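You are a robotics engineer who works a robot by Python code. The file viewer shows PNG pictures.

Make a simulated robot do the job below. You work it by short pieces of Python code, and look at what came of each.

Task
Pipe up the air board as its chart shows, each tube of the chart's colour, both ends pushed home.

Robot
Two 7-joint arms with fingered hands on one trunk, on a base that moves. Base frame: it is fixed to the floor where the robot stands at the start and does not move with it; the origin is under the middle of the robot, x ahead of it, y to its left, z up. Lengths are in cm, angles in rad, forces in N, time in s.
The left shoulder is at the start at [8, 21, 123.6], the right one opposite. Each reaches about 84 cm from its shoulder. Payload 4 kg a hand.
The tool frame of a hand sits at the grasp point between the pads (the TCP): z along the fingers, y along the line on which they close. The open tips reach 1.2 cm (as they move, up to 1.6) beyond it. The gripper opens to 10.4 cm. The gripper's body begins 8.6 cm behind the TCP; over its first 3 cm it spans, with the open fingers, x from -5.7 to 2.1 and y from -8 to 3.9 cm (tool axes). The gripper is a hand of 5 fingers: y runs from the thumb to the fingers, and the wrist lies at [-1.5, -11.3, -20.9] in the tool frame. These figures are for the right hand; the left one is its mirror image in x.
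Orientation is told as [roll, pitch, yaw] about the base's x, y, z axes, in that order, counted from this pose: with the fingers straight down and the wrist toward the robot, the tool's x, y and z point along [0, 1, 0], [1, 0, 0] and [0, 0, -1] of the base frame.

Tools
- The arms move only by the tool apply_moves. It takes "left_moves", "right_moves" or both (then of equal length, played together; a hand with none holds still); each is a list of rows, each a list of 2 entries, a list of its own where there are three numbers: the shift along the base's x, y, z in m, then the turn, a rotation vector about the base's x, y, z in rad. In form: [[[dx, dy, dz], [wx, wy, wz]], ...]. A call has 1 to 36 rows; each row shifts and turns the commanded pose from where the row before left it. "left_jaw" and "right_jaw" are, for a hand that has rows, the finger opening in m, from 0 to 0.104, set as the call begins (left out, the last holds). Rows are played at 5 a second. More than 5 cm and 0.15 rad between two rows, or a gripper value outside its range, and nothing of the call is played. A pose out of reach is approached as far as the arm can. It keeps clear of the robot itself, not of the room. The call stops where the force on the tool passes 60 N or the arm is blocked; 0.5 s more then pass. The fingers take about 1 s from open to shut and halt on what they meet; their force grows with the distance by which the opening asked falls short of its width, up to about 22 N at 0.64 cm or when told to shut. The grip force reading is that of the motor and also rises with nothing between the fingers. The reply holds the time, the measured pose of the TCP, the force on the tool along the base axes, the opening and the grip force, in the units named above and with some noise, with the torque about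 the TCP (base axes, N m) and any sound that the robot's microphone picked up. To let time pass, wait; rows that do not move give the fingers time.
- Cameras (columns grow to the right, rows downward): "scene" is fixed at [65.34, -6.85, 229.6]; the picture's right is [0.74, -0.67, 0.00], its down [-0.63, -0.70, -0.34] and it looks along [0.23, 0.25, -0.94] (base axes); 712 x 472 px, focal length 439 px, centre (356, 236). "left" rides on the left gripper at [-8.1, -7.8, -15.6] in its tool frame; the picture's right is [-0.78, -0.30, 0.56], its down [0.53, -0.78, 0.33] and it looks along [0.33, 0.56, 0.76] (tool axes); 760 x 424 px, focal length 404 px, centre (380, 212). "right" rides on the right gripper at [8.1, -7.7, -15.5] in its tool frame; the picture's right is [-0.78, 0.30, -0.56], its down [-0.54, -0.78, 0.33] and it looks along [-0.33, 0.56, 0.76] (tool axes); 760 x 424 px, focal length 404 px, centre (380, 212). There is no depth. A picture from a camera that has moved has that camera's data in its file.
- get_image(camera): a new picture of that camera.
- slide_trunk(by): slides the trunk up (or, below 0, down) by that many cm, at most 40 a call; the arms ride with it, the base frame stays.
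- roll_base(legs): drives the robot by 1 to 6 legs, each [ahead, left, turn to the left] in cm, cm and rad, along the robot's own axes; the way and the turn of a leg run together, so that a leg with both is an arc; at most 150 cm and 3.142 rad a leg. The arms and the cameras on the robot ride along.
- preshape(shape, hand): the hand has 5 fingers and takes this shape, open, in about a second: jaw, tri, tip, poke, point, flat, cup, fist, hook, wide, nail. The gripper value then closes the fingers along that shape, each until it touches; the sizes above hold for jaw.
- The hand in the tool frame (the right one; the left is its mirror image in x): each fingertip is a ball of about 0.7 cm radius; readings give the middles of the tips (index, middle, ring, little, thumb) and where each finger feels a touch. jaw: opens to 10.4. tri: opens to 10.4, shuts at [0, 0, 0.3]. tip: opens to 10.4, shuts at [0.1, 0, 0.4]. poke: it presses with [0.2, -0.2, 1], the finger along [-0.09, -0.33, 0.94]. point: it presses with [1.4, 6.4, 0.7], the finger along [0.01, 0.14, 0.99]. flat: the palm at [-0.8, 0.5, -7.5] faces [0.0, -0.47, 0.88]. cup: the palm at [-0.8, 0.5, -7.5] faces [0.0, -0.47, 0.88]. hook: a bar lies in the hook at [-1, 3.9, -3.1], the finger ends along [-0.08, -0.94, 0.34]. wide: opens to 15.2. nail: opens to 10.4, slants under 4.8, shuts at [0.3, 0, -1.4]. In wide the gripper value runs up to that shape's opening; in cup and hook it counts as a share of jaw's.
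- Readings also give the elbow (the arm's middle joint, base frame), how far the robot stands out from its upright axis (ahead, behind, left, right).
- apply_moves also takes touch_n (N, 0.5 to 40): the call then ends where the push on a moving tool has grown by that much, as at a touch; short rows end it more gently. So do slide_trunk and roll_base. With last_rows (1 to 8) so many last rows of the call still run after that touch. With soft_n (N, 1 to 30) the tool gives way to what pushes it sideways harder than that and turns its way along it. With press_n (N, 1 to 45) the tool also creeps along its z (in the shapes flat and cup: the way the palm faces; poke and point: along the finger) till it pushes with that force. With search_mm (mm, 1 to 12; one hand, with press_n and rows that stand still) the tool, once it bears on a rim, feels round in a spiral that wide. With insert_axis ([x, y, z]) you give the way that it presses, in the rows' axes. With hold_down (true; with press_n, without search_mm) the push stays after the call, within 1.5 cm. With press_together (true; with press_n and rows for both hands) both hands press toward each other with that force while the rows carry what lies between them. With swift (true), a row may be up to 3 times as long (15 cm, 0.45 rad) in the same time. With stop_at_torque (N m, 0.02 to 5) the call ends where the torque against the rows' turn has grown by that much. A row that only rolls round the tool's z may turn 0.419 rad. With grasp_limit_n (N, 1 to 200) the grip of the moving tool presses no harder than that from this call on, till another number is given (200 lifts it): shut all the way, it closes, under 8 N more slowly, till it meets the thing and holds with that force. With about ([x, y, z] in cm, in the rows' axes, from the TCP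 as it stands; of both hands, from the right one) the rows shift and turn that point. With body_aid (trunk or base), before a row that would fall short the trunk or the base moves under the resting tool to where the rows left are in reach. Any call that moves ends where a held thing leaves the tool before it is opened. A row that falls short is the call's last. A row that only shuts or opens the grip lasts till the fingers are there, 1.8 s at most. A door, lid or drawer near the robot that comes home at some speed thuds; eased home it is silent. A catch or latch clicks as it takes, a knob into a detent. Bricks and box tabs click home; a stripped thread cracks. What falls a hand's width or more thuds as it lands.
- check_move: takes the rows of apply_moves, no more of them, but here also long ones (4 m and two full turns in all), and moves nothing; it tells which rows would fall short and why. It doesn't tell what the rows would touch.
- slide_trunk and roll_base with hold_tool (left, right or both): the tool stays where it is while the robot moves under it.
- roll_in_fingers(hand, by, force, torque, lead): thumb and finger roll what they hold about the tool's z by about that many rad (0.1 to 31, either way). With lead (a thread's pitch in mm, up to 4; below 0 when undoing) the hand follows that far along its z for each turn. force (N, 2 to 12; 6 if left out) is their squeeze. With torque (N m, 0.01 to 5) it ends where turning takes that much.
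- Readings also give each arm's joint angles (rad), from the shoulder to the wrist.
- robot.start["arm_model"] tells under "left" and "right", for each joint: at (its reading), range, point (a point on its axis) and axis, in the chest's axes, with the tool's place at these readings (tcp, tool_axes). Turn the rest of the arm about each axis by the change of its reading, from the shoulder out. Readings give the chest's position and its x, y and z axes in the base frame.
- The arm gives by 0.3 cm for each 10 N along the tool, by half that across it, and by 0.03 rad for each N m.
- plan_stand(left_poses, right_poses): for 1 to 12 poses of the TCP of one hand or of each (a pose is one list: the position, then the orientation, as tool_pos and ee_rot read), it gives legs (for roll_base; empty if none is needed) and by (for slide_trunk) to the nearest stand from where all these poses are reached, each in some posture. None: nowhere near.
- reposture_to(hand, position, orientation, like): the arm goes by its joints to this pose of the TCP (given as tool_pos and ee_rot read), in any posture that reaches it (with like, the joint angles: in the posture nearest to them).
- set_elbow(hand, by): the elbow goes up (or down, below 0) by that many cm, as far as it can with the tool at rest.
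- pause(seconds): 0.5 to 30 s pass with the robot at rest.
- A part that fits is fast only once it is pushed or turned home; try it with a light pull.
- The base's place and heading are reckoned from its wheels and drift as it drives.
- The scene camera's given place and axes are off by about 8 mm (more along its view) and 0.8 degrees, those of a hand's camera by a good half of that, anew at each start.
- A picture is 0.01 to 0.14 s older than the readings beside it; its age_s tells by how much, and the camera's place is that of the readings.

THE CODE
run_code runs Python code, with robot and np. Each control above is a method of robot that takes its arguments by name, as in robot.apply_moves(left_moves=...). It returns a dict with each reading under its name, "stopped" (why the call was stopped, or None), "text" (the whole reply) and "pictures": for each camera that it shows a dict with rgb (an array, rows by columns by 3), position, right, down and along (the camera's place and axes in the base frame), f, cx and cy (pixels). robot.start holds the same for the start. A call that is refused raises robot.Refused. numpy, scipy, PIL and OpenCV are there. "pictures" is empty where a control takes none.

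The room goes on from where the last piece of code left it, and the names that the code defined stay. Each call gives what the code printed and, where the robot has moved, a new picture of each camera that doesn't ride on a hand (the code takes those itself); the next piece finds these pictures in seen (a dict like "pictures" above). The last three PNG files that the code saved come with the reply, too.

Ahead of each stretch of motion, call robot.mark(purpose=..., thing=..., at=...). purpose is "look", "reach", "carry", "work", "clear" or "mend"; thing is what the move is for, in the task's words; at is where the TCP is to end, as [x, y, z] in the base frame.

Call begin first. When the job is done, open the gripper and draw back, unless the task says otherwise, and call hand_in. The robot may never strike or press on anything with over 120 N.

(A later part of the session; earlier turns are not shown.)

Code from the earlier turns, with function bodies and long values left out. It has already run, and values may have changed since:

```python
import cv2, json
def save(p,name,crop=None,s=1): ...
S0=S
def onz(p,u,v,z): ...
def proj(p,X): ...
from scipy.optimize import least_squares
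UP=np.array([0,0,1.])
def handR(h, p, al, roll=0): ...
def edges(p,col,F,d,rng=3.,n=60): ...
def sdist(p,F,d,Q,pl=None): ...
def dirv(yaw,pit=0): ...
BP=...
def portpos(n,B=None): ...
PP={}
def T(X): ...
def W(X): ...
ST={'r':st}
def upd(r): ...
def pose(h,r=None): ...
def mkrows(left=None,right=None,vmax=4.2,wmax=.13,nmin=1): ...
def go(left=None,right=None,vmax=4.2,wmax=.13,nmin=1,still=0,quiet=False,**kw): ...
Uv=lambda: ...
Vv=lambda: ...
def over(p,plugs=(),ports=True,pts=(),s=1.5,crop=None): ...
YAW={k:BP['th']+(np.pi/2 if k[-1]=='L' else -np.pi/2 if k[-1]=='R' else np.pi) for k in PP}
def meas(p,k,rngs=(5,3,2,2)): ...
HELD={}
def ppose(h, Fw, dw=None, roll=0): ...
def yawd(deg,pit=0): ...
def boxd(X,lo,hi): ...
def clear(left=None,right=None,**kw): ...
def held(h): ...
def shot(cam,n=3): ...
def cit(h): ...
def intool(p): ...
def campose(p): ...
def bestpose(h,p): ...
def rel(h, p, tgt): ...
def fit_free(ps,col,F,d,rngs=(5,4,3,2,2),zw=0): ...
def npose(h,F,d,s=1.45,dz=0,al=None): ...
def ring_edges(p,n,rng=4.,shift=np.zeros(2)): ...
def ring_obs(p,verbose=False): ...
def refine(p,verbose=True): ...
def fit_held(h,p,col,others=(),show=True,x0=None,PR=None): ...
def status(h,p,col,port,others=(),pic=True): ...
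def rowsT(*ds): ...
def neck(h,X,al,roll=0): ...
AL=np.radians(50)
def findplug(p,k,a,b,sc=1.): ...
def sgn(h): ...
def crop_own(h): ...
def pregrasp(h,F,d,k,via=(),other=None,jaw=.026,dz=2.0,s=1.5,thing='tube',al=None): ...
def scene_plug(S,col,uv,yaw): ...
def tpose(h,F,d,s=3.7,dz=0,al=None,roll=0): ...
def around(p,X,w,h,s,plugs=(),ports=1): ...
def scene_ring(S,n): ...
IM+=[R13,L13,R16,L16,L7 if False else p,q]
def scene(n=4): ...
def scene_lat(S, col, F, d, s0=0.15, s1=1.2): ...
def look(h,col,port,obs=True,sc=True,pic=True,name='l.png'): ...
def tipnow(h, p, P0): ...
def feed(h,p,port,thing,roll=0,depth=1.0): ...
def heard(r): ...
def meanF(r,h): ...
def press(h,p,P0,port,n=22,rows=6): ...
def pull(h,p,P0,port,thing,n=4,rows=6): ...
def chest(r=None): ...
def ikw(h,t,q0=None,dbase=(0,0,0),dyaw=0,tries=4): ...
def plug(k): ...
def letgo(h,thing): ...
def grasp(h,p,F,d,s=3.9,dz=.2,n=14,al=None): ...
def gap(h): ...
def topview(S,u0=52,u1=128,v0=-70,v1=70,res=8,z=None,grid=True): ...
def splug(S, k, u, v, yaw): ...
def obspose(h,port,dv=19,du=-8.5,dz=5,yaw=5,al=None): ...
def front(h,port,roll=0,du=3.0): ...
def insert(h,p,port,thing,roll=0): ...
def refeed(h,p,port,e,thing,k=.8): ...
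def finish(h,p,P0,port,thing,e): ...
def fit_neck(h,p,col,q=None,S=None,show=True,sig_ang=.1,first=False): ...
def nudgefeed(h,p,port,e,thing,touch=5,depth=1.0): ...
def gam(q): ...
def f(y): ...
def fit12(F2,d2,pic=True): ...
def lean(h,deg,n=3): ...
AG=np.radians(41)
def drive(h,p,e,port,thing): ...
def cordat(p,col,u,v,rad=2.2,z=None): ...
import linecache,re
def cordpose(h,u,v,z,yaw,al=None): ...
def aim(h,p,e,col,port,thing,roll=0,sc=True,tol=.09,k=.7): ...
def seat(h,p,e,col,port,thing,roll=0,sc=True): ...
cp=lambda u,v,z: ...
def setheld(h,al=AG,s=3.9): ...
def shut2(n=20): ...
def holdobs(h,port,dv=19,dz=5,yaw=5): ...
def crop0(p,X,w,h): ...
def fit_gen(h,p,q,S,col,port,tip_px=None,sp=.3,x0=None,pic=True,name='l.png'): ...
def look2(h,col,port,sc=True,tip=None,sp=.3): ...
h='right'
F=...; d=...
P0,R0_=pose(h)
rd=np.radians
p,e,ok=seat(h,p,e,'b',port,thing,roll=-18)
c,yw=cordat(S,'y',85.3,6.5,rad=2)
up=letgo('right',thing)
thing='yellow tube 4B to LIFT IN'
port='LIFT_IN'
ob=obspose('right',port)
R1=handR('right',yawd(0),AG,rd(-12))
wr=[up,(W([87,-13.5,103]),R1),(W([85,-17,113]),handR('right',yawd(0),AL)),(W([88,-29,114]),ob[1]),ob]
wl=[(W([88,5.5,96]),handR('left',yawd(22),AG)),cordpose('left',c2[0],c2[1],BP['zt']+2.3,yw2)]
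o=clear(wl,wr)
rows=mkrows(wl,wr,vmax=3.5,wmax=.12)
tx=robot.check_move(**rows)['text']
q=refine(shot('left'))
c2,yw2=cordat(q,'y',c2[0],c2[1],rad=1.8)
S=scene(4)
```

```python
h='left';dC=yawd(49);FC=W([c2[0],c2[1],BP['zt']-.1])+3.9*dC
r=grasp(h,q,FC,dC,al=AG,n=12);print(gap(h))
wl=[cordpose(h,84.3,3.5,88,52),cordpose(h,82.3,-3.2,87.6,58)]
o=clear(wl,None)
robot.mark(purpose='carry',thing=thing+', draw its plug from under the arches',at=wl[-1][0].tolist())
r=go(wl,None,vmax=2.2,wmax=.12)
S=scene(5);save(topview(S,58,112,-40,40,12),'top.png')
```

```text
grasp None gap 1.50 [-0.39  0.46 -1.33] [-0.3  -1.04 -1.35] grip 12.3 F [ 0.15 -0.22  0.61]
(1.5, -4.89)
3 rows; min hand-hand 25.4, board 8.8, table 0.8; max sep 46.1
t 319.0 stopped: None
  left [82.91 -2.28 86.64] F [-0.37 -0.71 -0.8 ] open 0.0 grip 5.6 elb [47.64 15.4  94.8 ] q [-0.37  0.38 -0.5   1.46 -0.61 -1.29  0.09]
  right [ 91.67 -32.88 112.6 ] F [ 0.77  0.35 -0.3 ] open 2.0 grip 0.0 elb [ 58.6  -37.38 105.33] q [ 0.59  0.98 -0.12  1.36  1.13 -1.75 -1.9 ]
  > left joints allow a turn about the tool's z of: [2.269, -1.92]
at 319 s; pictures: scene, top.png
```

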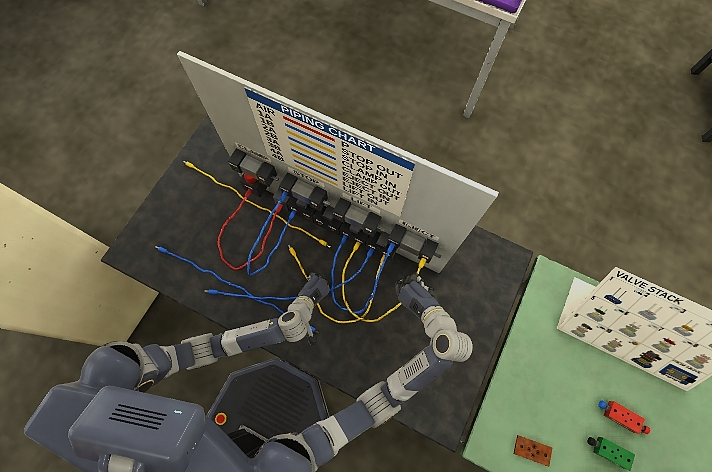

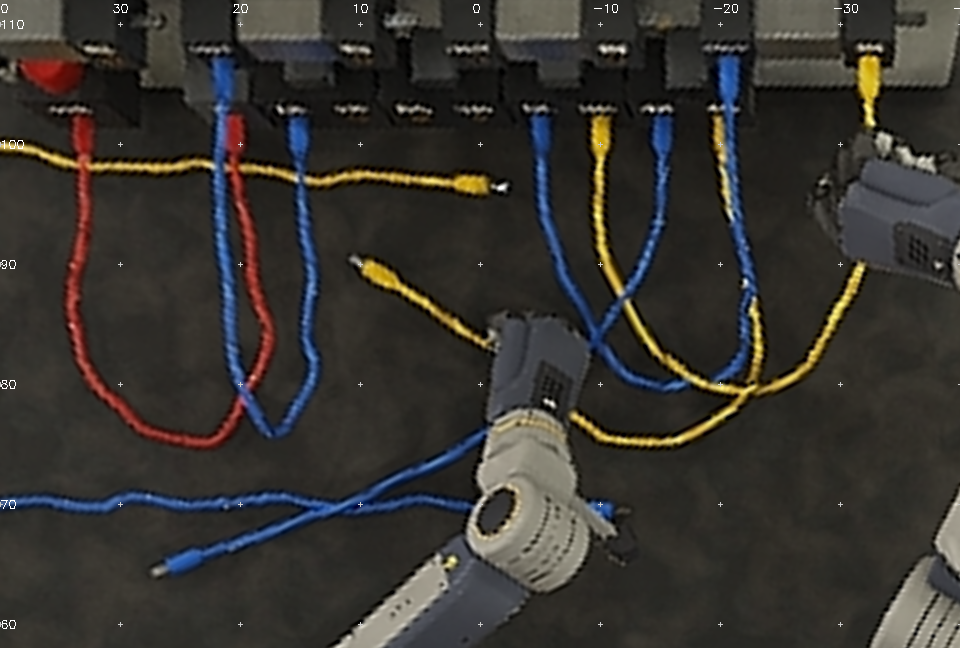

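```python
F,d=splug(S,'y1L',89.2,8.3,57)
def reneck(h,F,d,k,thing):
    P0,R0_=pose(h);robot.mark(purpose='clear',thing=thing,at=(P0+UP*2.5).tolist())
    upd(robot.apply_moves(**{h+'_moves':rowsT([0,0,-.3],[0,0,0]),h+'_jaw':.02}))
    P0,R0_=pose(h);t=npose(h,F,d,s=3.9,dz=2.2,al=AG)[0];dd=t-P0;dd[2]=0;dd/=np.linalg.norm(dd)
    return pregrasp(h,F,d,k,via=[(P0+UP*2.6+dd*1.5,R0_)],jaw=.02,dz=2.2,s=3.9,thing=thing,al=AG)
p,F,d=reneck(h,F,d,'y1L',thing)
save(over(gam(p),[(F,d)],s=1.5),'l.png')
```

```text
y1L [89.15  8.39 86.81]
3 rows; min hand-hand 25.7, board 8.0, table 2.2; max sep 46.9
t 321.0 stopped: None
  left [88.18  6.86 88.1 ] F [-0.34 -0.62  0.5 ] open 2.04 grip 0.0 elb [47.57 17.62 94.93] q [-0.14  0.36 -0.4   1.52 -0.45 -1.13 -0.23]
  right [ 91.65 -32.92 112.6 ] F [ 1.08  0.03 -0.7 ] open 2.0 grip 0.1 elb [ 58.6  -37.38 105.33] q [ 0.59  0.98 -0.12  1.36  1.13 -1.75 -1.9 ]
  > left joints allow a turn about the tool's z of: [2.443, -2.269]
left ['2B'] e [-0.   -0.09  0.01] res 0.05
y1L [88.32  7.78 86.81] yaw 134.2 15 0.42
at 321 s; pictures: scene, l.png
```

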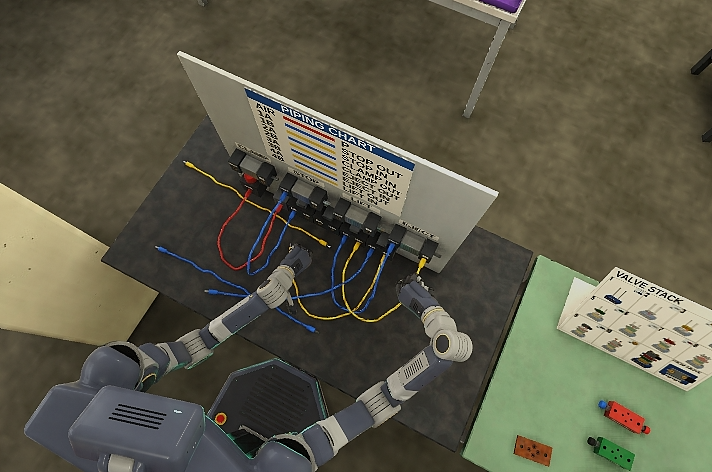

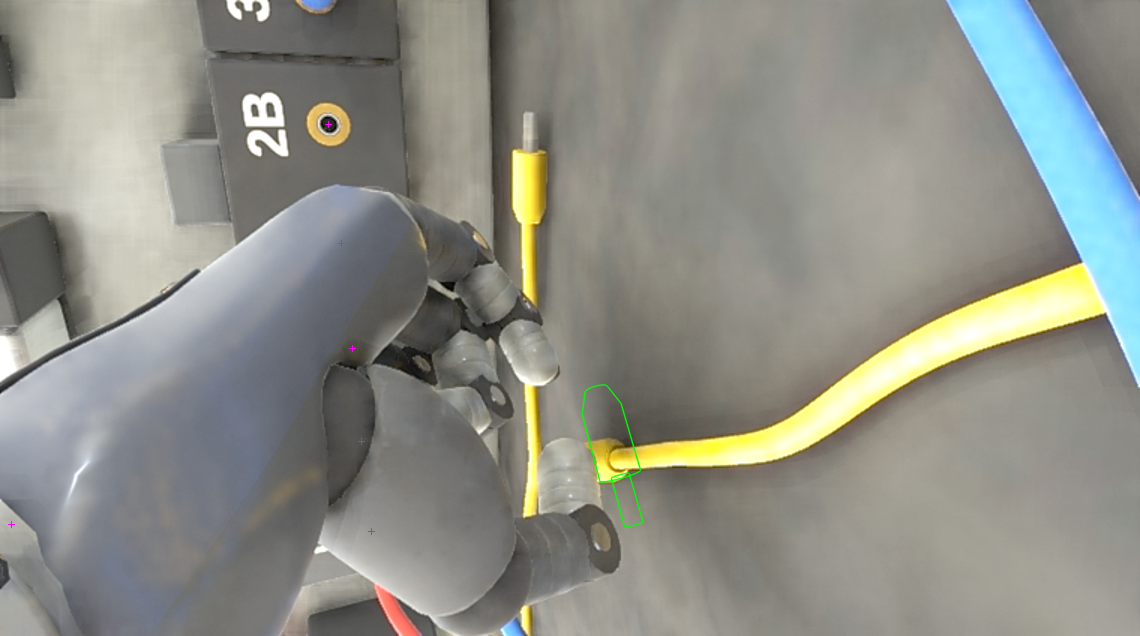

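```python
A=onz(p,614/1.5,459/1.5,BP['zt']);B=onz(p,660/1.5,456/1.5,BP['zt']-.05);C=onz(p,760/1.5,447/1.5,86.5);print(T(A),T(B),T(C))
d=(A-B);d[2]=0;d/=np.linalg.norm(d);F=A+2.9*d;PP['y1L']=F-1.2*d;YAW['y1L']=np.arctan2(d[1],d[0]);print(np.degrees(YAW['y1L']-BP['th']))
F,d=meas(p,'y1L',rngs=(4,3,2,2))
S=scene(5);save(np.hstack([around(gam(p),F,120,120,5,[(F,d)]),around(S,F,50,50,12,[(F,d)])]),'l.png')
```

```text
[87.97  8.32 86.81] [85.35  6.7  86.76] [81.88  4.51 86.5 ]
31.795933278075623
y1L [88.98  8.99 86.81] yaw 32.2 22 0.20
at 321 s; pictures: l.png
```

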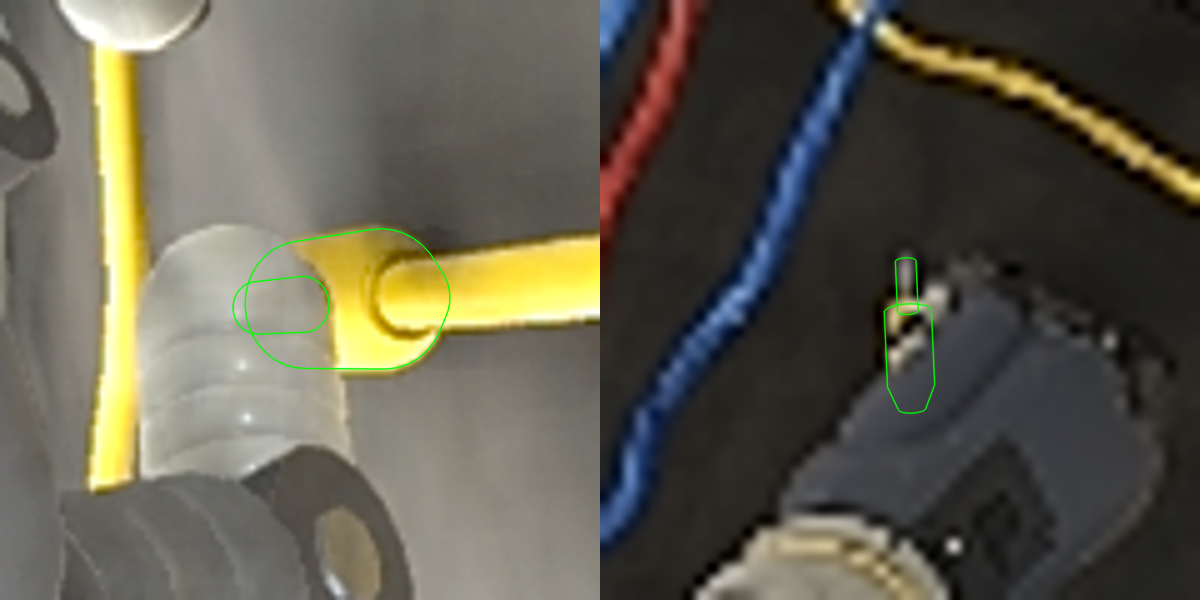

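```python
t=rel(h,p,npose(h,F,d,s=3.9,dz=1.9,al=AG));go([t],None,nmin=3,quiet=True)
p=refine(shot(h));PP['y1L']=F-1.2*d;YAW['y1L']=np.arctan2(d[1],d[0]);F,d=meas(p,'y1L',rngs=(6,4,2,2))
save(over(gam(p),[(F,d)],s=1.2),'r.png')
r=grasp(h,p,F,d,al=AG,n=20);print(gap(h))
assert 1.35<gap(h)[0]<1.9
P0,R0_=pose(h)
wl=[(P0+UP*3-Vv()*.5,R0_),ppose(h,W([88,2,99]),yawd(22,14)),ppose(h,W([92,-8,107]),yawd(6,10)),front(h,port,0,2.7)]
o=clear(wl,None);rows=mkrows(wl,None,vmax=3.2,wmax=.12);tx=robot.check_move(**rows)['text'];print(tx[:100])
assert 'every row' in tx and o[:,:2].min()>0
robot.mark(purpose='carry',thing=thing,at=wl[-1][0].tolist())
r=go(wl,None,vmax=3.2,wmax=.12);print(gap(h))
p,e=look(h,'y',port)
```

```text
left ['3B'] e [0.   0.01 0.05] res 0.12
y1L [89.22  9.1  86.81] yaw 34.4 30 0.25
grasp None gap 2.02 [-0.33  0.84 -1.35] [-0.24 -1.18 -1.48] grip 0.0 F [ 0.11 -0.32  1.62]
(2.02, -4.69)
Traceback (most recent call last):
  File "code136", line 6, in <module>
    assert 1.35<gap(h)[0]<1.9
           ^^^^^^^^^^^^^^^^^^
AssertionError
at 325 s; pictures: scene, r.png
```

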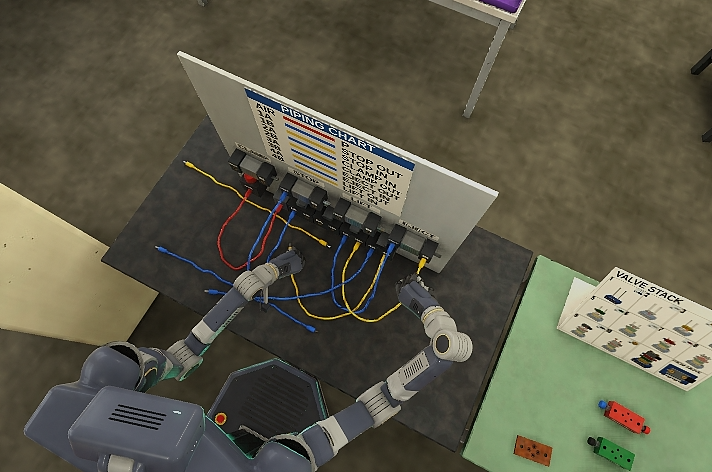

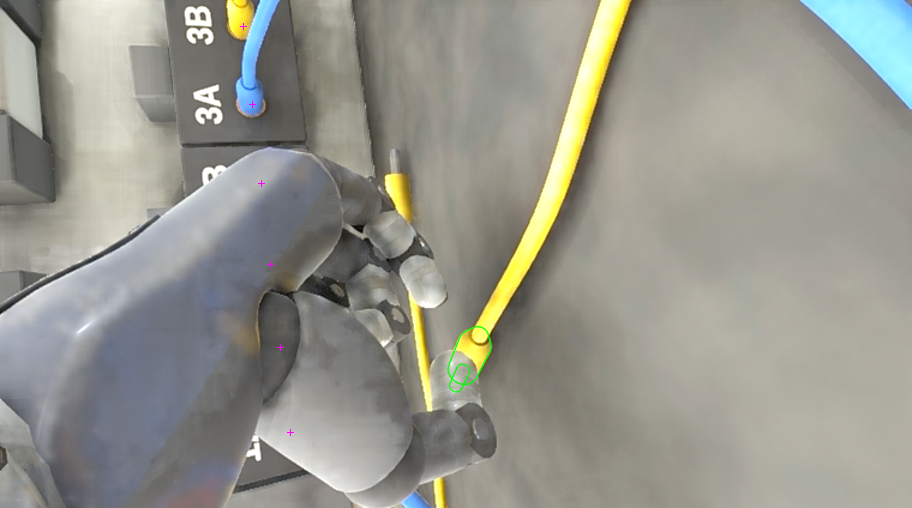

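```python
r=upd(robot.pause(seconds=.5));print(gap(h),r['left_gripper_force'],r['left_opening'],[l for l in r['text'].split('\n') if 'touch' in l or 'mean' in l])
p=refine(shot(h));save(around(gam(p),F-d*3,140,140,5,[(F,d)]),'l.png')
```

```text
(1.64, -4.9) 19.7 0.02 ['left_mean force: [0.62, -0.77, 3.74]', 'left_touch: [[-0.76, 0.39, -0.75], -, -, -, -]', 'right_mean force: [0.13, 0.13, 0.03]']
left no rings
at 325 s; pictures: scene, l.png
```

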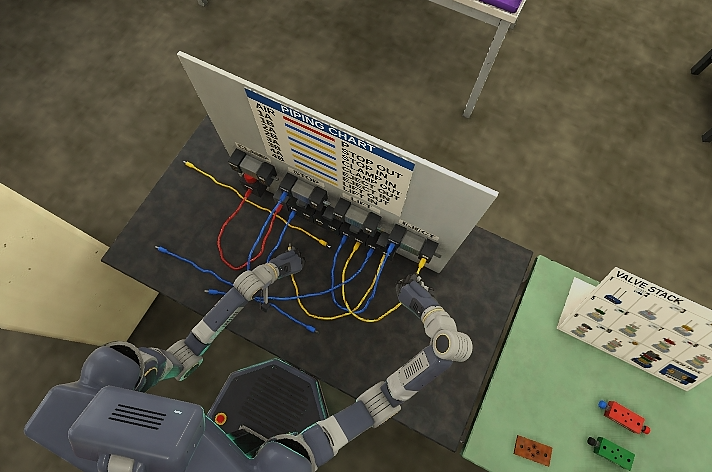

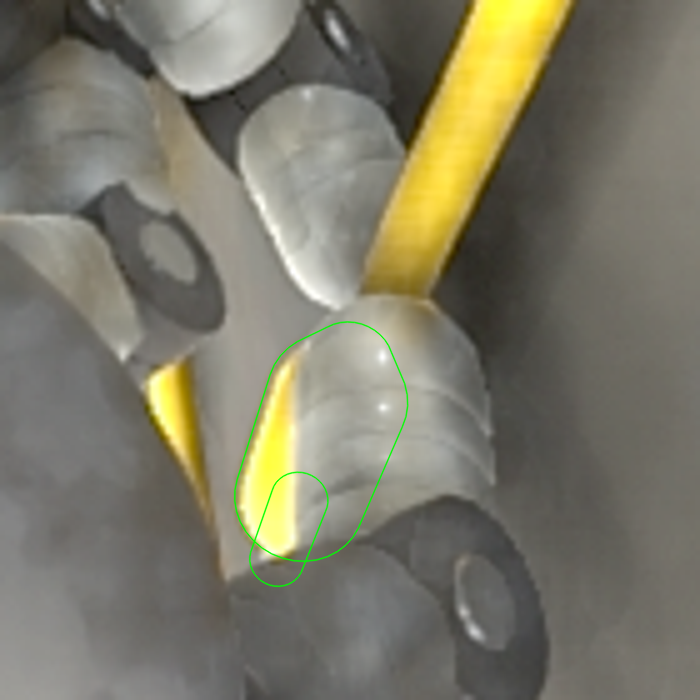

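```python
P0,R0_=pose(h)
wl=[(P0+UP*3-Vv()*.5,R0_),ppose(h,W([88,2,99]),yawd(22,14)),ppose(h,W([92,-8,107]),yawd(6,10)),front(h,port,0,2.7)]
def carryto(wl,wr,thing,h,vmax=3.2,**kw):
    o=clear(wl,wr);rows=mkrows(wl,wr,vmax=vmax,wmax=.12);tx=robot.check_move(**rows)['text']
    assert 'every row' in tx and o[:,:2].min()>0,tx[:600]
    robot.mark(purpose='carry',thing=thing,at=(wl if h=='left' else wr)[-1][0].tolist())
    r=go(wl,wr,vmax=vmax,wmax=.12,**kw);print(gap('left'),gap('right'));return r
r=carryto(wl,None,thing,h)
p,e=look(h,'y',port)
S=scene(5);save(topview(S,58,112,-40,40,12),'top.png')
```

```text
10 rows; min hand-hand 9.2, board 4.3, table 2.0; max sep 47.9
t 329.0 stopped: None
  left [ 94.89 -14.21 106.44] F [-0.33 -0.3  -0.6 ] open 0.01 grip 9.2 elb [ 62.74  13.31 106.18] q [-0.23  1.02 -0.42  1.17  0.56 -1.2  -1.13]
  right [ 91.61 -32.93 112.57] F [-0.55 -0.33 -0.9 ] open 2.0 grip 0.0 elb [ 58.6  -37.38 105.33] q [ 0.59  0.98 -0.12  1.36  1.13 -1.75 -1.9 ]
  > left joints allow a turn about the tool's z of: [1.222, -3.142]
(1.54, -5.88) (3.63, -4.69)
left pitch 8.1 yaw 3.6 up 0.18 lat 0.18 s 4.09 [41] own 17 scene -0.60 (54)
 tip-port [-0.99 -0.45  0.64] dir yaw -3.2 pitch 8.0 rings 2 8
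at 329 s; pictures: scene, l.png, top.png
```

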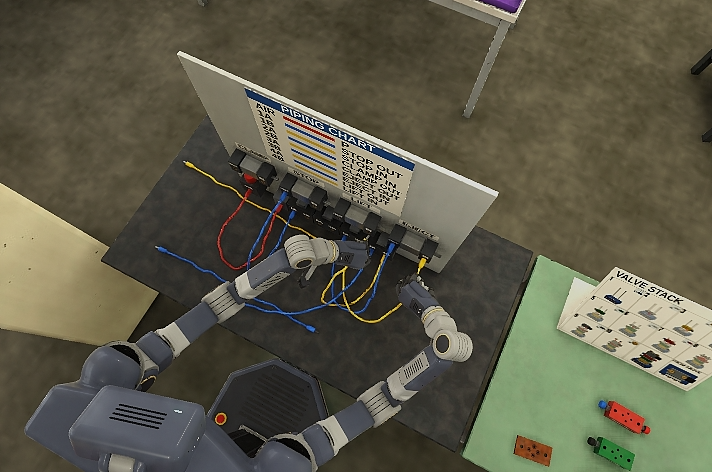

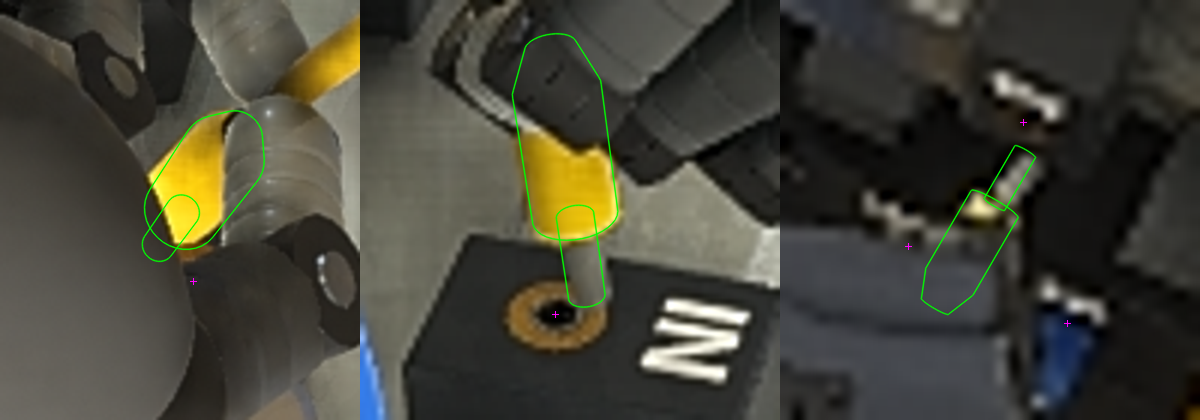

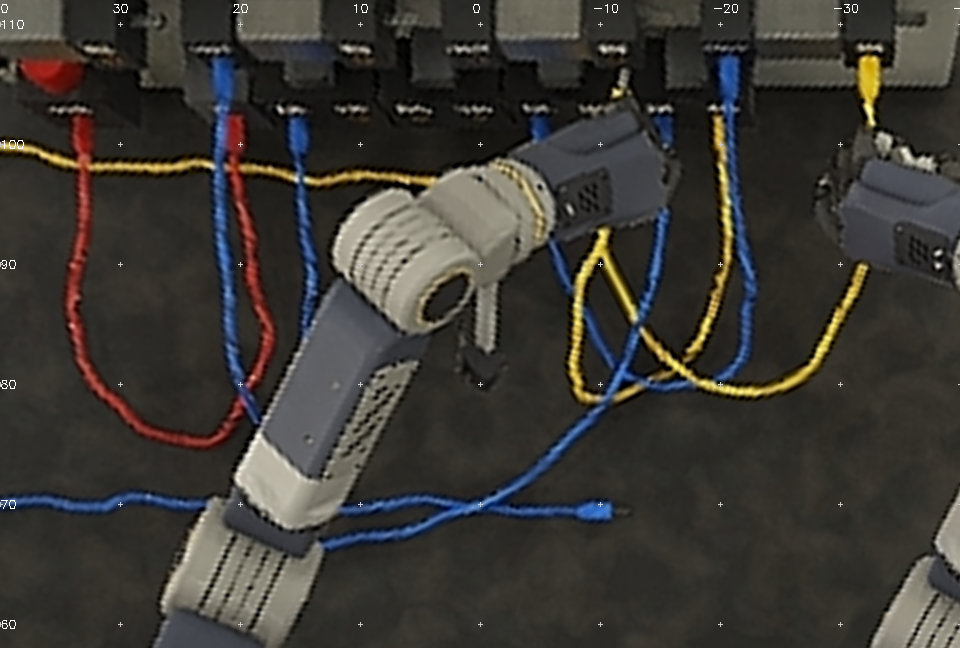

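```python
p=refine(shot('left',5),False);q=refine(shot('right',5),False);S=scene(6)
P,Rm=campose(p);F0=P+Rm@HELD[h]['F']
e=fit_gen(h,p,q,None,'y',port,x0=(F0+UP*.1+Vv()*-.1,yawd(-5,14)))
pw=(P+Rm@HELD[h]['F'],Rm@HELD[h]['d']);save(around(S,pw[0],35,35,12,[pw]),'h.png')
```

```text
tip [-1.07 -0.66  0.79] yaw,pitch [-6.73 11.28] s 4.10 miss [ 0.01  0.06 -0.01] 39 60 None
at 329 s; pictures: l.png, h.png
```

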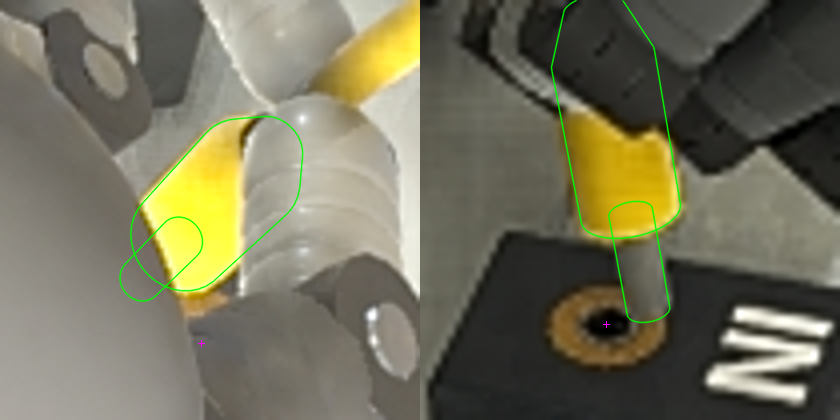

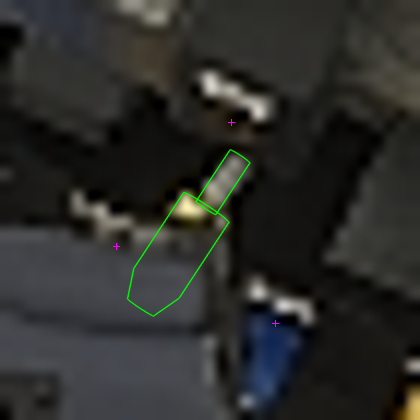

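```python
def square(h,p,col,port,thing,roll=0,du=1.9):
    robot.mark(purpose='work',thing=thing,at=ppose(h,portpos(port),roll=rd(roll))[0].tolist())
    t=rel(h,p,ppose(h,portpos(port)-Uv()*du,roll=rd(roll)));kw={h:[t]};o=clear(**kw,vmax=.8,wmax=.07,nmin=2)
    go(**kw,vmax=.8,wmax=.07,nmin=2,quiet=True)
    return look2(h,col,port,sc=False)
p,q,S,e=square(h,p,'y',port,thing)
```

```text
5 rows; min hand-hand 9.0, board 2.3, table 20.7; max sep 20.1
tip [-0.63 -0.11  0.21] yaw,pitch [-0.53  2.58] s 4.02 miss [-0.    0.07  0.12] 41 39 None
at 330 s; pictures: scene, l.png
```

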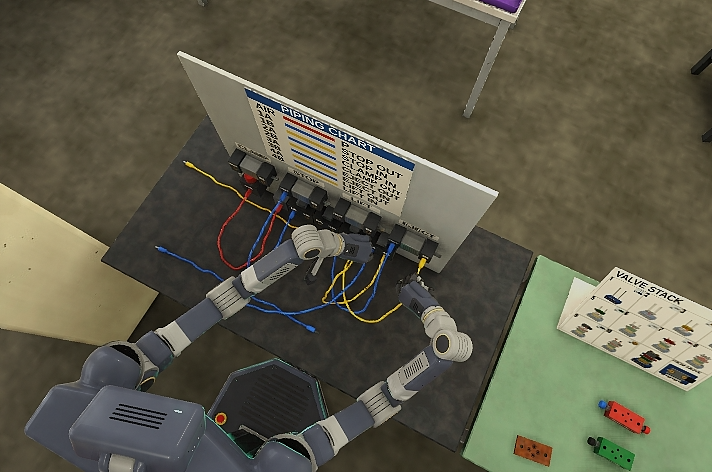

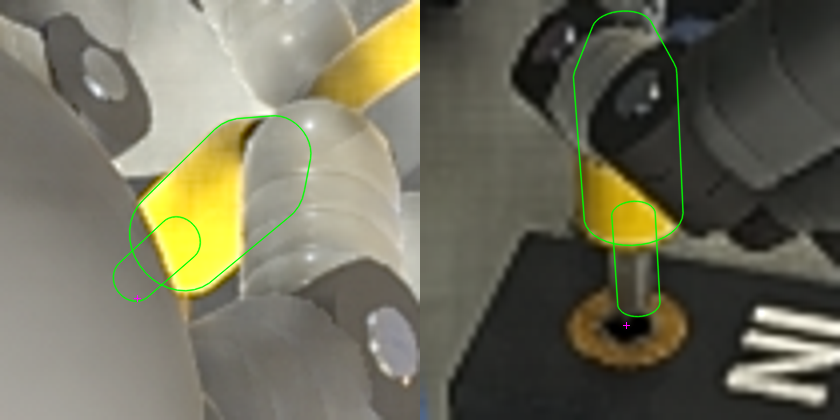

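```python
def zoom(q,X,w=36,s=16,pw=None):
    o=crop0(q,X,w,w);im=around(gam(q),X,w,w,s,[pw] if pw else [],1).copy()
    for k in range(0,w*s,s*4):
        cv2.line(im,(k,0),(k,6),(255,255,255));cv2.line(im,(0,k),(6,k),(255,255,255))
    return o,im
P,Rm=campose(p);pw=(P+Rm@HELD[h]['F'],Rm@HELD[h]['d'])
o0,im=zoom(q,portpos(port)-Uv());save(np.hstack([im,zoom(q,portpos(port)-Uv(),pw=pw)[1]]),'l.png');print(o0,(proj(q,pw[0]+1.45*pw[1])-o0)*16)
```

```text
[378 130] [323.82 366.24]
at 330 s; pictures: l.png
```

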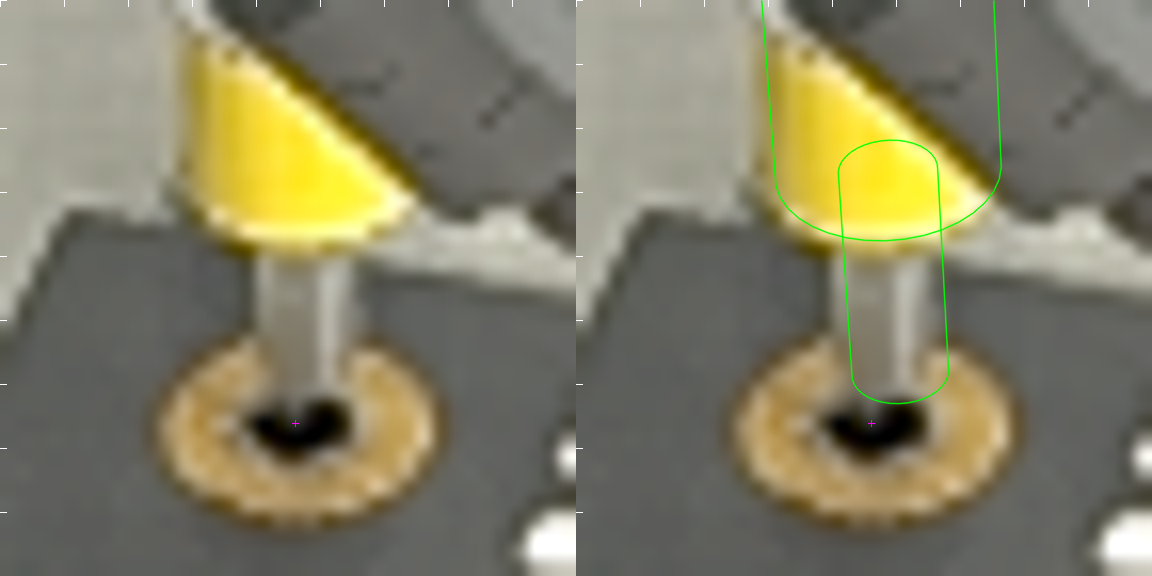

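```python
def fit_stem(h,p,q,col,port,tip_px,base_px,sp=.25,pic=True):
    H=HELD[h];P,Rm=campose(p);c0w=P+Rm@H['c0'];Fw,dw=(P+Rm@H['F'],Rm@H['d']);n0=Rm@(handR(h,Uv(),H['al']).T@UP);s0=(Fw-c0w)@dw
    a_=np.array(tip_px)-base_px;a_/=np.linalg.norm(a_);nn=np.array([-a_[1],a_[0]])
    for rng in (4,3,3):
        Qo=edges(p,col,Fw,dw,rng,n=160);a=proj(p,Fw-dw*2.4);ax=proj(p,Fw)-a;upv=proj(p,Fw+n0)-proj(p,Fw);side=np.array([ax[1],-ax[0]]);side*=np.sign(side@upv)/np.linalg.norm(side)
        Qo=Qo[((Qo-a)@ax>0)&((Qo-a)@side>7)]
        def f(y):
            d=dirv(y[3],y[4]);F=y[:3];t=proj(q,F+d*1.45)-tip_px
            return np.r_[sdist(p,F,d,Qo)/1.,np.repeat([t@nn/.5,t@a_/1.5,(proj(q,F)-base_px)@nn/.6],6),np.cross(c0w-F,d)/sp,((F-c0w)@d-s0)/.1]
        r=least_squares(f,np.r_[Fw,np.arctan2(dw[1],dw[0]),np.arcsin(dw[2])],loss='cauchy',f_scale=2,x_scale=[1,1,1,.3,.3]);Fw,dw=r.x[:3],dirv(*r.x[3:])
    e=T(Fw+1.4*dw)-T(portpos(port));print('tip',e,'yaw,pitch',np.degrees(T(dw))[1:],'s %.2f'%((Fw-c0w)@dw),'miss',T(c0w-(Fw-dw*((Fw-c0w)@dw))),len(Qo))
    H.update(F=Rm.T@(Fw-P),d=Rm.T@dw);pw=(Fw,dw)
    if pic: save(np.hstack([around(gam(p),Fw-dw,105,105,4,[pw]),around(gam(q),Fw,42,42,10,[pw])]),'l.png')
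    return e
e=fit_stem(h,p,q,'y',port,o0+np.array([300,366])/16,o0+np.array([297,200])/16)
```

```text
tip [-0.79 -0.23  0.1 ] yaw,pitch [-2.52  1.54] s 3.86 miss [-0.    0.02  0.13] 42
at 330 s; pictures: l.png
```

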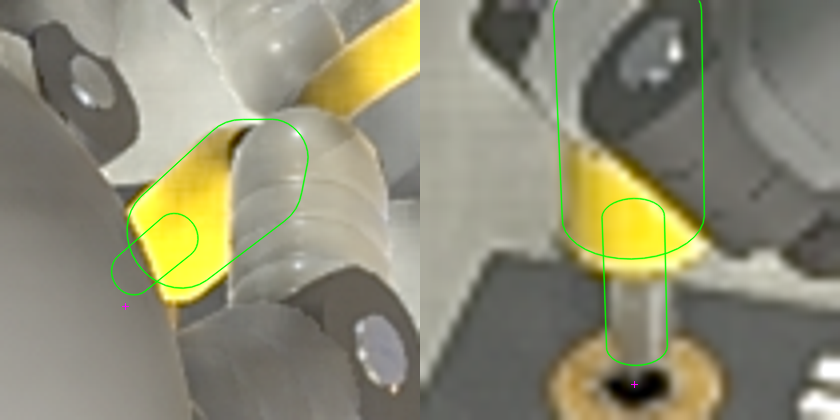

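```python
HELD[h]['F']=HELD[h]['F']+.25*HELD[h]['d']
e=fit_stem(h,p,q,'y',port,o0+np.array([301,383])/16,o0+np.array([297,215])/16)
S=scene(6);P,Rm=campose(p);pw=(P+Rm@HELD[h]['F'],Rm@HELD[h]['d']);save(around(gam(S),pw[0],25,25,16,[pw]),'h.png')
```

```text
tip [-0.74 -0.23  0.1 ] yaw,pitch [-1.77  2.4 ] s 3.91 miss [-0.01  0.08  0.21] 42
at 330 s; pictures: l.png, h.png
```

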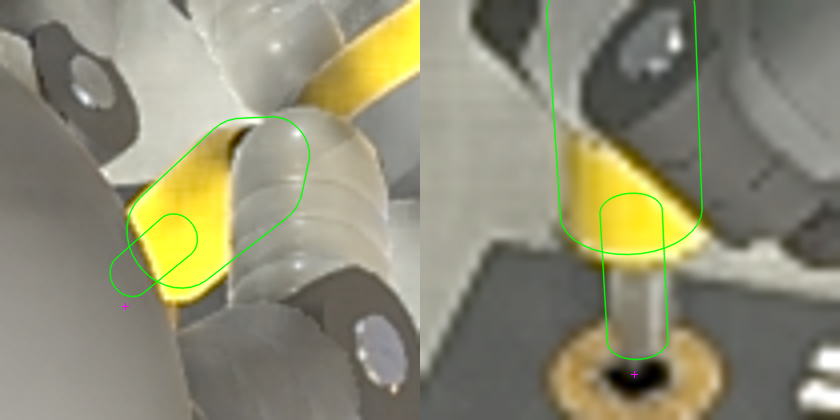

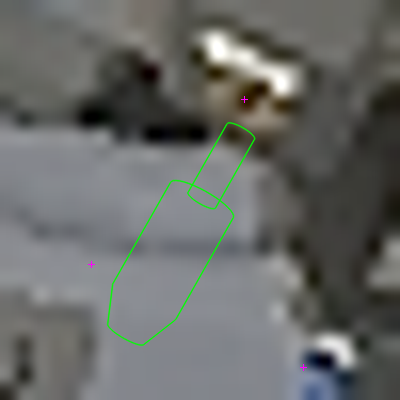

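```python
def fit_stem(h,p,q,col,port,tip_px,base_px,sp=.25,pic=True,s0=4.1):
    H=HELD[h];P,Rm=campose(p);c0w=P+Rm@H['c0'];Fw,dw=(P+Rm@H['F'],Rm@H['d']);n0=Rm@(handR(h,Uv(),H['al']).T@UP)
    a_=np.array(tip_px)-base_px;a_/=np.linalg.norm(a_);nn=np.array([-a_[1],a_[0]])
    for rng in (4,3,3,2):
        Qo=edges(p,col,Fw,dw,max(rng,3),n=200);a=proj(p,Fw-dw*2.4);ax=proj(p,Fw)-a;upv=proj(p,Fw+n0)-proj(p,Fw);side=np.array([ax[1],-ax[0]]);side*=np.sign(side@upv)/np.linalg.norm(side)
        tt=(Qo-a)@ax/(ax@ax);Qo=Qo[(tt>.1)&(tt<.8)&((Qo-a)@side>9)]
        Qq=edges(q,col,Fw,dw,rng,n=120);b=Qq-proj(q,Fw);Qq=Qq[(b@a_>0)&(np.abs(b@nn)<4.5)]
        def f(y):
            d=dirv(y[3],y[4]);F=y[:3];t=proj(q,F+d*1.45)-tip_px
            return np.r_[sdist(p,F,d,Qo)/1.,sdist(q,F,d,Qq)/.8,np.repeat([t@nn/.5,(proj(q,F)-base_px)@nn/.6],6),np.cross(c0w-F,d)/sp,((F-c0w)@d-s0)/.1]
        r=least_squares(f,np.r_[Fw,np.arctan2(dw[1],dw[0]),np.arcsin(dw[2])],loss='cauchy',f_scale=2,x_scale=[1,1,1,.3,.3]);Fw,dw=r.x[:3],dirv(*r.x[3:])
    e=T(Fw+1.4*dw)-T(portpos(port));print('tip',e,'yaw,pitch',np.degrees(T(dw))[1:],'s %.2f'%((Fw-c0w)@dw),'miss',T(c0w-(Fw-dw*((Fw-c0w)@dw))),len(Qo),len(Qq))
    H.update(F=Rm.T@(Fw-P),d=Rm.T@dw);pw=(Fw,dw)
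    if pic: save(np.hstack([around(gam(p),Fw-dw,70,70,6,[pw]),around(gam(q),Fw,42,42,10,[pw])]),'l.png')
    return e
e=fit_stem(h,p,q,'y',port,o0+np.array([302,383])/16,o0+np.array([297,215])/16)
print(list(p['obs']),list(q['obs']),(np.array(q['obs']['LIFT_IN'][:2])-proj(q,portpos(port))) if 'LIFT_IN' in q['obs'] else None)
```

```text
tip [-0.63 -0.21  0.1 ] yaw,pitch [-2.1  1. ] s 4.02 miss [-0.    0.02  0.08] 28 13
['3B', 'EJECT_IN'] ['1B', '2A', '2B', '3B', '4B', 'CLAMP_IN', 'LIFT_OUT', 'LIFT_IN', 'EJECT_IN'] [0.17 0.32]
at 330 s; pictures: l.png
```

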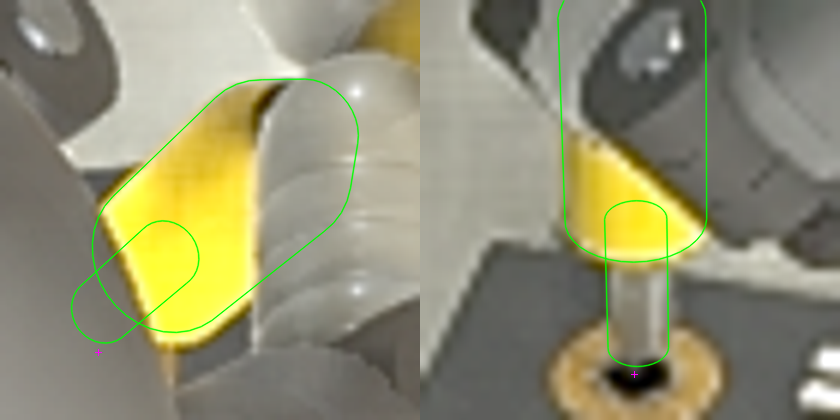

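```python
HELD[h]['F']=HELD[h]['F']+campose(p)[1].T@W([.03,.04,-.02])
upd(robot.apply_moves(left_moves=rowsT([.3,.15,-.07])))
def peek(h,port):
    p=refine(shot(h,4),False);q=refine(shot('left' if h=='right' else 'right',4),False);P,Rm=campose(p);pw=(P+Rm@HELD[h]['F'],Rm@HELD[h]['d'])
    e=T(pw[0]+1.4*pw[1])-T(portpos(port));print('rigid tip',e)
    o0,im=zoom(q,portpos(port)-Uv(),pw=pw,w=36,s=12);save(np.hstack([around(gam(p),pw[0]-pw[1],72,72,6,[pw]),zoom(q,portpos(port)-Uv(),w=36,s=12)[1],im]),'l.png');return p,q,e
p,q,e=peek(h,port)
```

```text
rigid tip [-0.36 -0.07 -0.01]
at 331 s; pictures: scene, l.png
```

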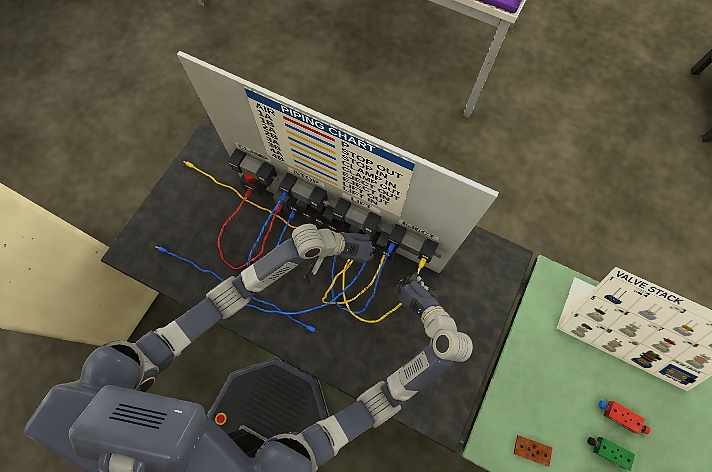

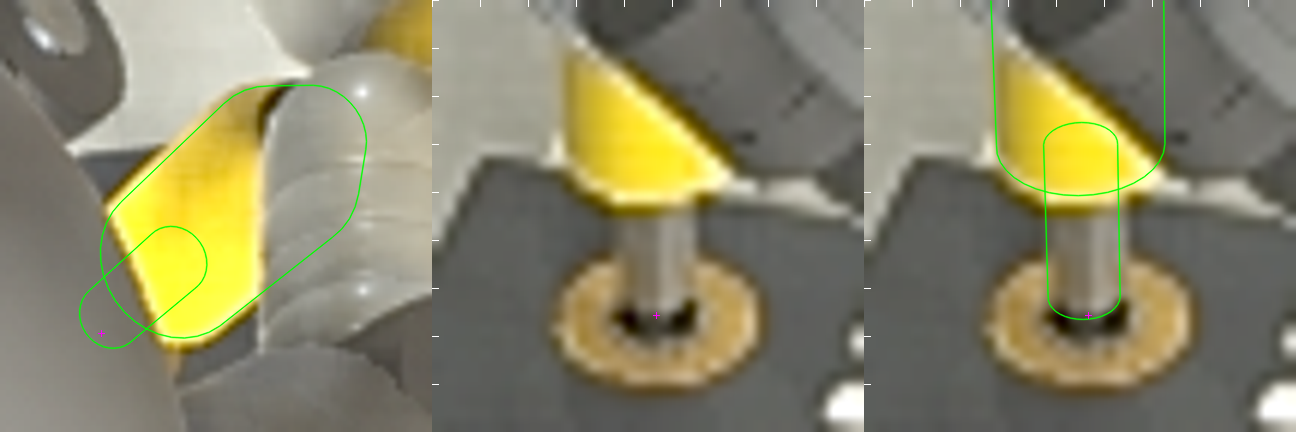

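```python
e2=e.copy();e2[1:]*=.6;e2[0]+=.05
ok=drive(h,p,e2,port,thing)
```

```text
feed None tip-port [ 0.65 -0.19  0.3 ] F [-5.62  0.39  0.5 ]
press None ['heard: snap'] tip-port [ 1.87 -0.33  0.29] F [-15.81   2.26  -1.7 ] open 0.01
pull None [] tip-port [1.2  0.05 0.2 ] F [ 5.81 -0.46  0.5 ] mean [-1.    0.29 -0.28]
OK LIFT_IN
at 336 s; pictures: scene, h.png
```

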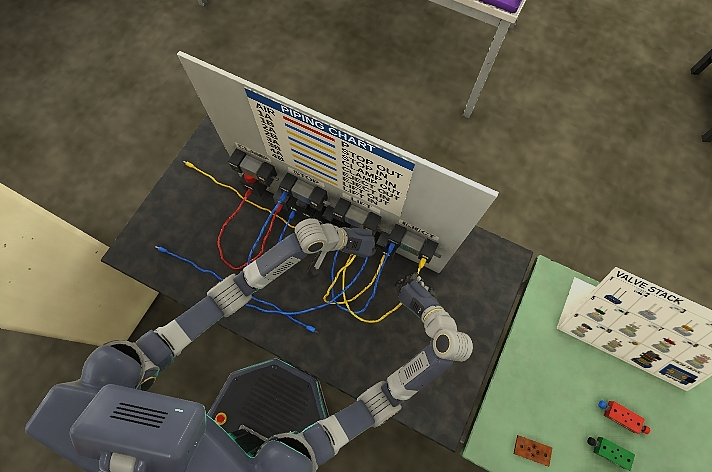

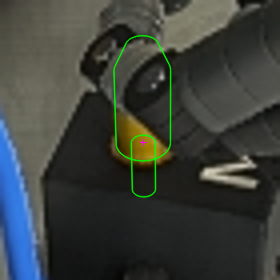

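```python
print([l for l in ST['r']['text'].split('\n') if l.startswith(('trunk','robot x','stands','chest'))])
print({k:v for k,v in robot.start.items() if k not in('pictures','text','arm_model') and not k.startswith(('left','right'))})
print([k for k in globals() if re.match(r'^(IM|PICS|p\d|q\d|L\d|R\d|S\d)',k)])
print(type(IM),len(IM),[ (i,x['cam'],x['stand'],T(x['position']).round(0)) for i,x in enumerate(IM)] if isinstance(IM,list) else list(IM))
S=scene(5);save(topview(S,20,135,-30,110,7),'top.png')
```

```text
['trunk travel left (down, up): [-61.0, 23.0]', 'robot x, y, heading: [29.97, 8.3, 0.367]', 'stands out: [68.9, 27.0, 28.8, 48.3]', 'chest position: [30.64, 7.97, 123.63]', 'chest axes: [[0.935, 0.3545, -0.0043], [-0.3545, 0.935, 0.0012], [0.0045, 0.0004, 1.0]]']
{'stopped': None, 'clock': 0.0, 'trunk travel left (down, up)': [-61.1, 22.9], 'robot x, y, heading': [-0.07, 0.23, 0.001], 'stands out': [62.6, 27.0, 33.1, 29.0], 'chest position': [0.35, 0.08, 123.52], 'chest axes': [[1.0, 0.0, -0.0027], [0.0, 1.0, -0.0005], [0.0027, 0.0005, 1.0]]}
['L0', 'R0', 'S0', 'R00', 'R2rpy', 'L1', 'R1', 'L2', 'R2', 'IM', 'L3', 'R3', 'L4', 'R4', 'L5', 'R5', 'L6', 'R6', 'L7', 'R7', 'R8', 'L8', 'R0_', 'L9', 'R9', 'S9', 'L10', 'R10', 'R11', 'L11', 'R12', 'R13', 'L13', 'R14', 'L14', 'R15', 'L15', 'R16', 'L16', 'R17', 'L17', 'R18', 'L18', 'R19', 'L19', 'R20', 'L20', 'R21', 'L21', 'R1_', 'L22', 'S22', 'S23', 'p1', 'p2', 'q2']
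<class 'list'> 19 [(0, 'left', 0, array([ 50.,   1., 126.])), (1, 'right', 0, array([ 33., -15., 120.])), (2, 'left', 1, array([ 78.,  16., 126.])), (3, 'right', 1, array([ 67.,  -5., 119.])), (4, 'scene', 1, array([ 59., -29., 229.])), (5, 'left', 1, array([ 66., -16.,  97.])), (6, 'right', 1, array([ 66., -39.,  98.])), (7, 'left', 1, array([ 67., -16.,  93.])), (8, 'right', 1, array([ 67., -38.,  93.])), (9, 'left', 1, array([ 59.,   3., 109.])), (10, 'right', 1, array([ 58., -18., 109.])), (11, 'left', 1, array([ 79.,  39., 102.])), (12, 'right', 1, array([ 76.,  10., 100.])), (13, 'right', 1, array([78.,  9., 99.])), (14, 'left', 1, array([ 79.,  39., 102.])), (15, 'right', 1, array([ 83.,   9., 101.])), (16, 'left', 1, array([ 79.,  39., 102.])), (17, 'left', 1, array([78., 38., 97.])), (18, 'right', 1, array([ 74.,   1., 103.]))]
at 336 s; pictures: top.png
```

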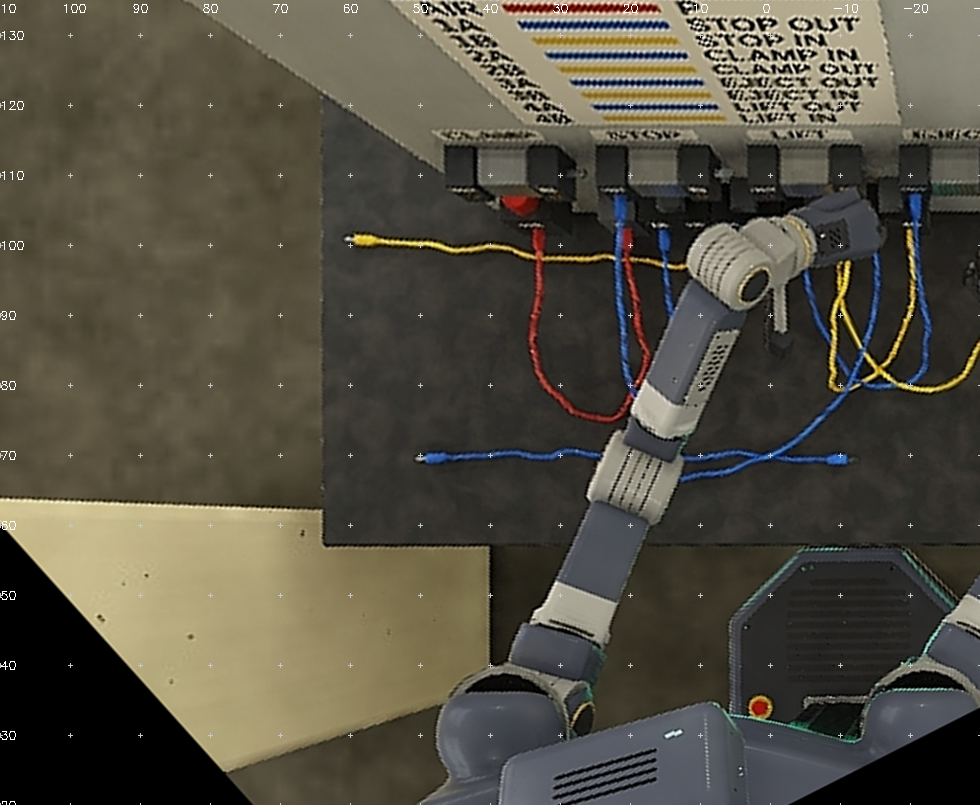

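```python
for k in ['L0','R0','R00','L1','R1','L2','R2','L3','R3','L4','R4','L5','R5','L6','R6']:
    x=globals()[k]
    if isinstance(x,dict): print(k,T(np.array(x['position'])).round(0),T(np.array(x['along'])).round(2))
ims=[globals()[k] for k in ['L0','R0','L1','R1','L2','R2'] if isinstance(globals()[k],dict)]
if len(ims)%2: ims.append(ims[0])
save(np.vstack([np.hstack([gam(a)['rgb'],gam(b)['rgb']]) for a,b in zip(ims[::2],ims[1::2])]),'l.png')
save(gam(S0)['rgb'],'top.png',s=2)
```

```text
L0 [ 50.   1. 126.] [ 0.64  0.12 -0.76]
R0 [ 33. -15. 120.] [ 0.4  -0.5  -0.77]
L1 [ 51.   1. 127.] [ 0.64  0.12 -0.76]
L2 [ 78.  16. 126.] [ 0.55  0.34 -0.76]
R2 [ 67.  -5. 119.] [ 0.55 -0.33 -0.77]
L3 [ 66. -16.  97.] [ 0.56  0.78 -0.29]
R3 [ 66. -39.  98.] [ 0.55 -0.78 -0.3 ]
L4 [ 67. -16.  93.] [ 0.55  0.78 -0.29]
R4 [ 67. -38.  93.] [ 0.52 -0.81 -0.29]
L5 [ 67. -16.  92.] [ 0.56  0.78 -0.29]
R5 [ 67. -38.  92.] [ 0.51 -0.81 -0.29]
L6 [ 66. -16.  97.] [ 0.57  0.77 -0.29]
R6 [ 67. -36.  97.] [ 0.51 -0.81 -0.29]
at 336 s; pictures: l.png, top.png
```

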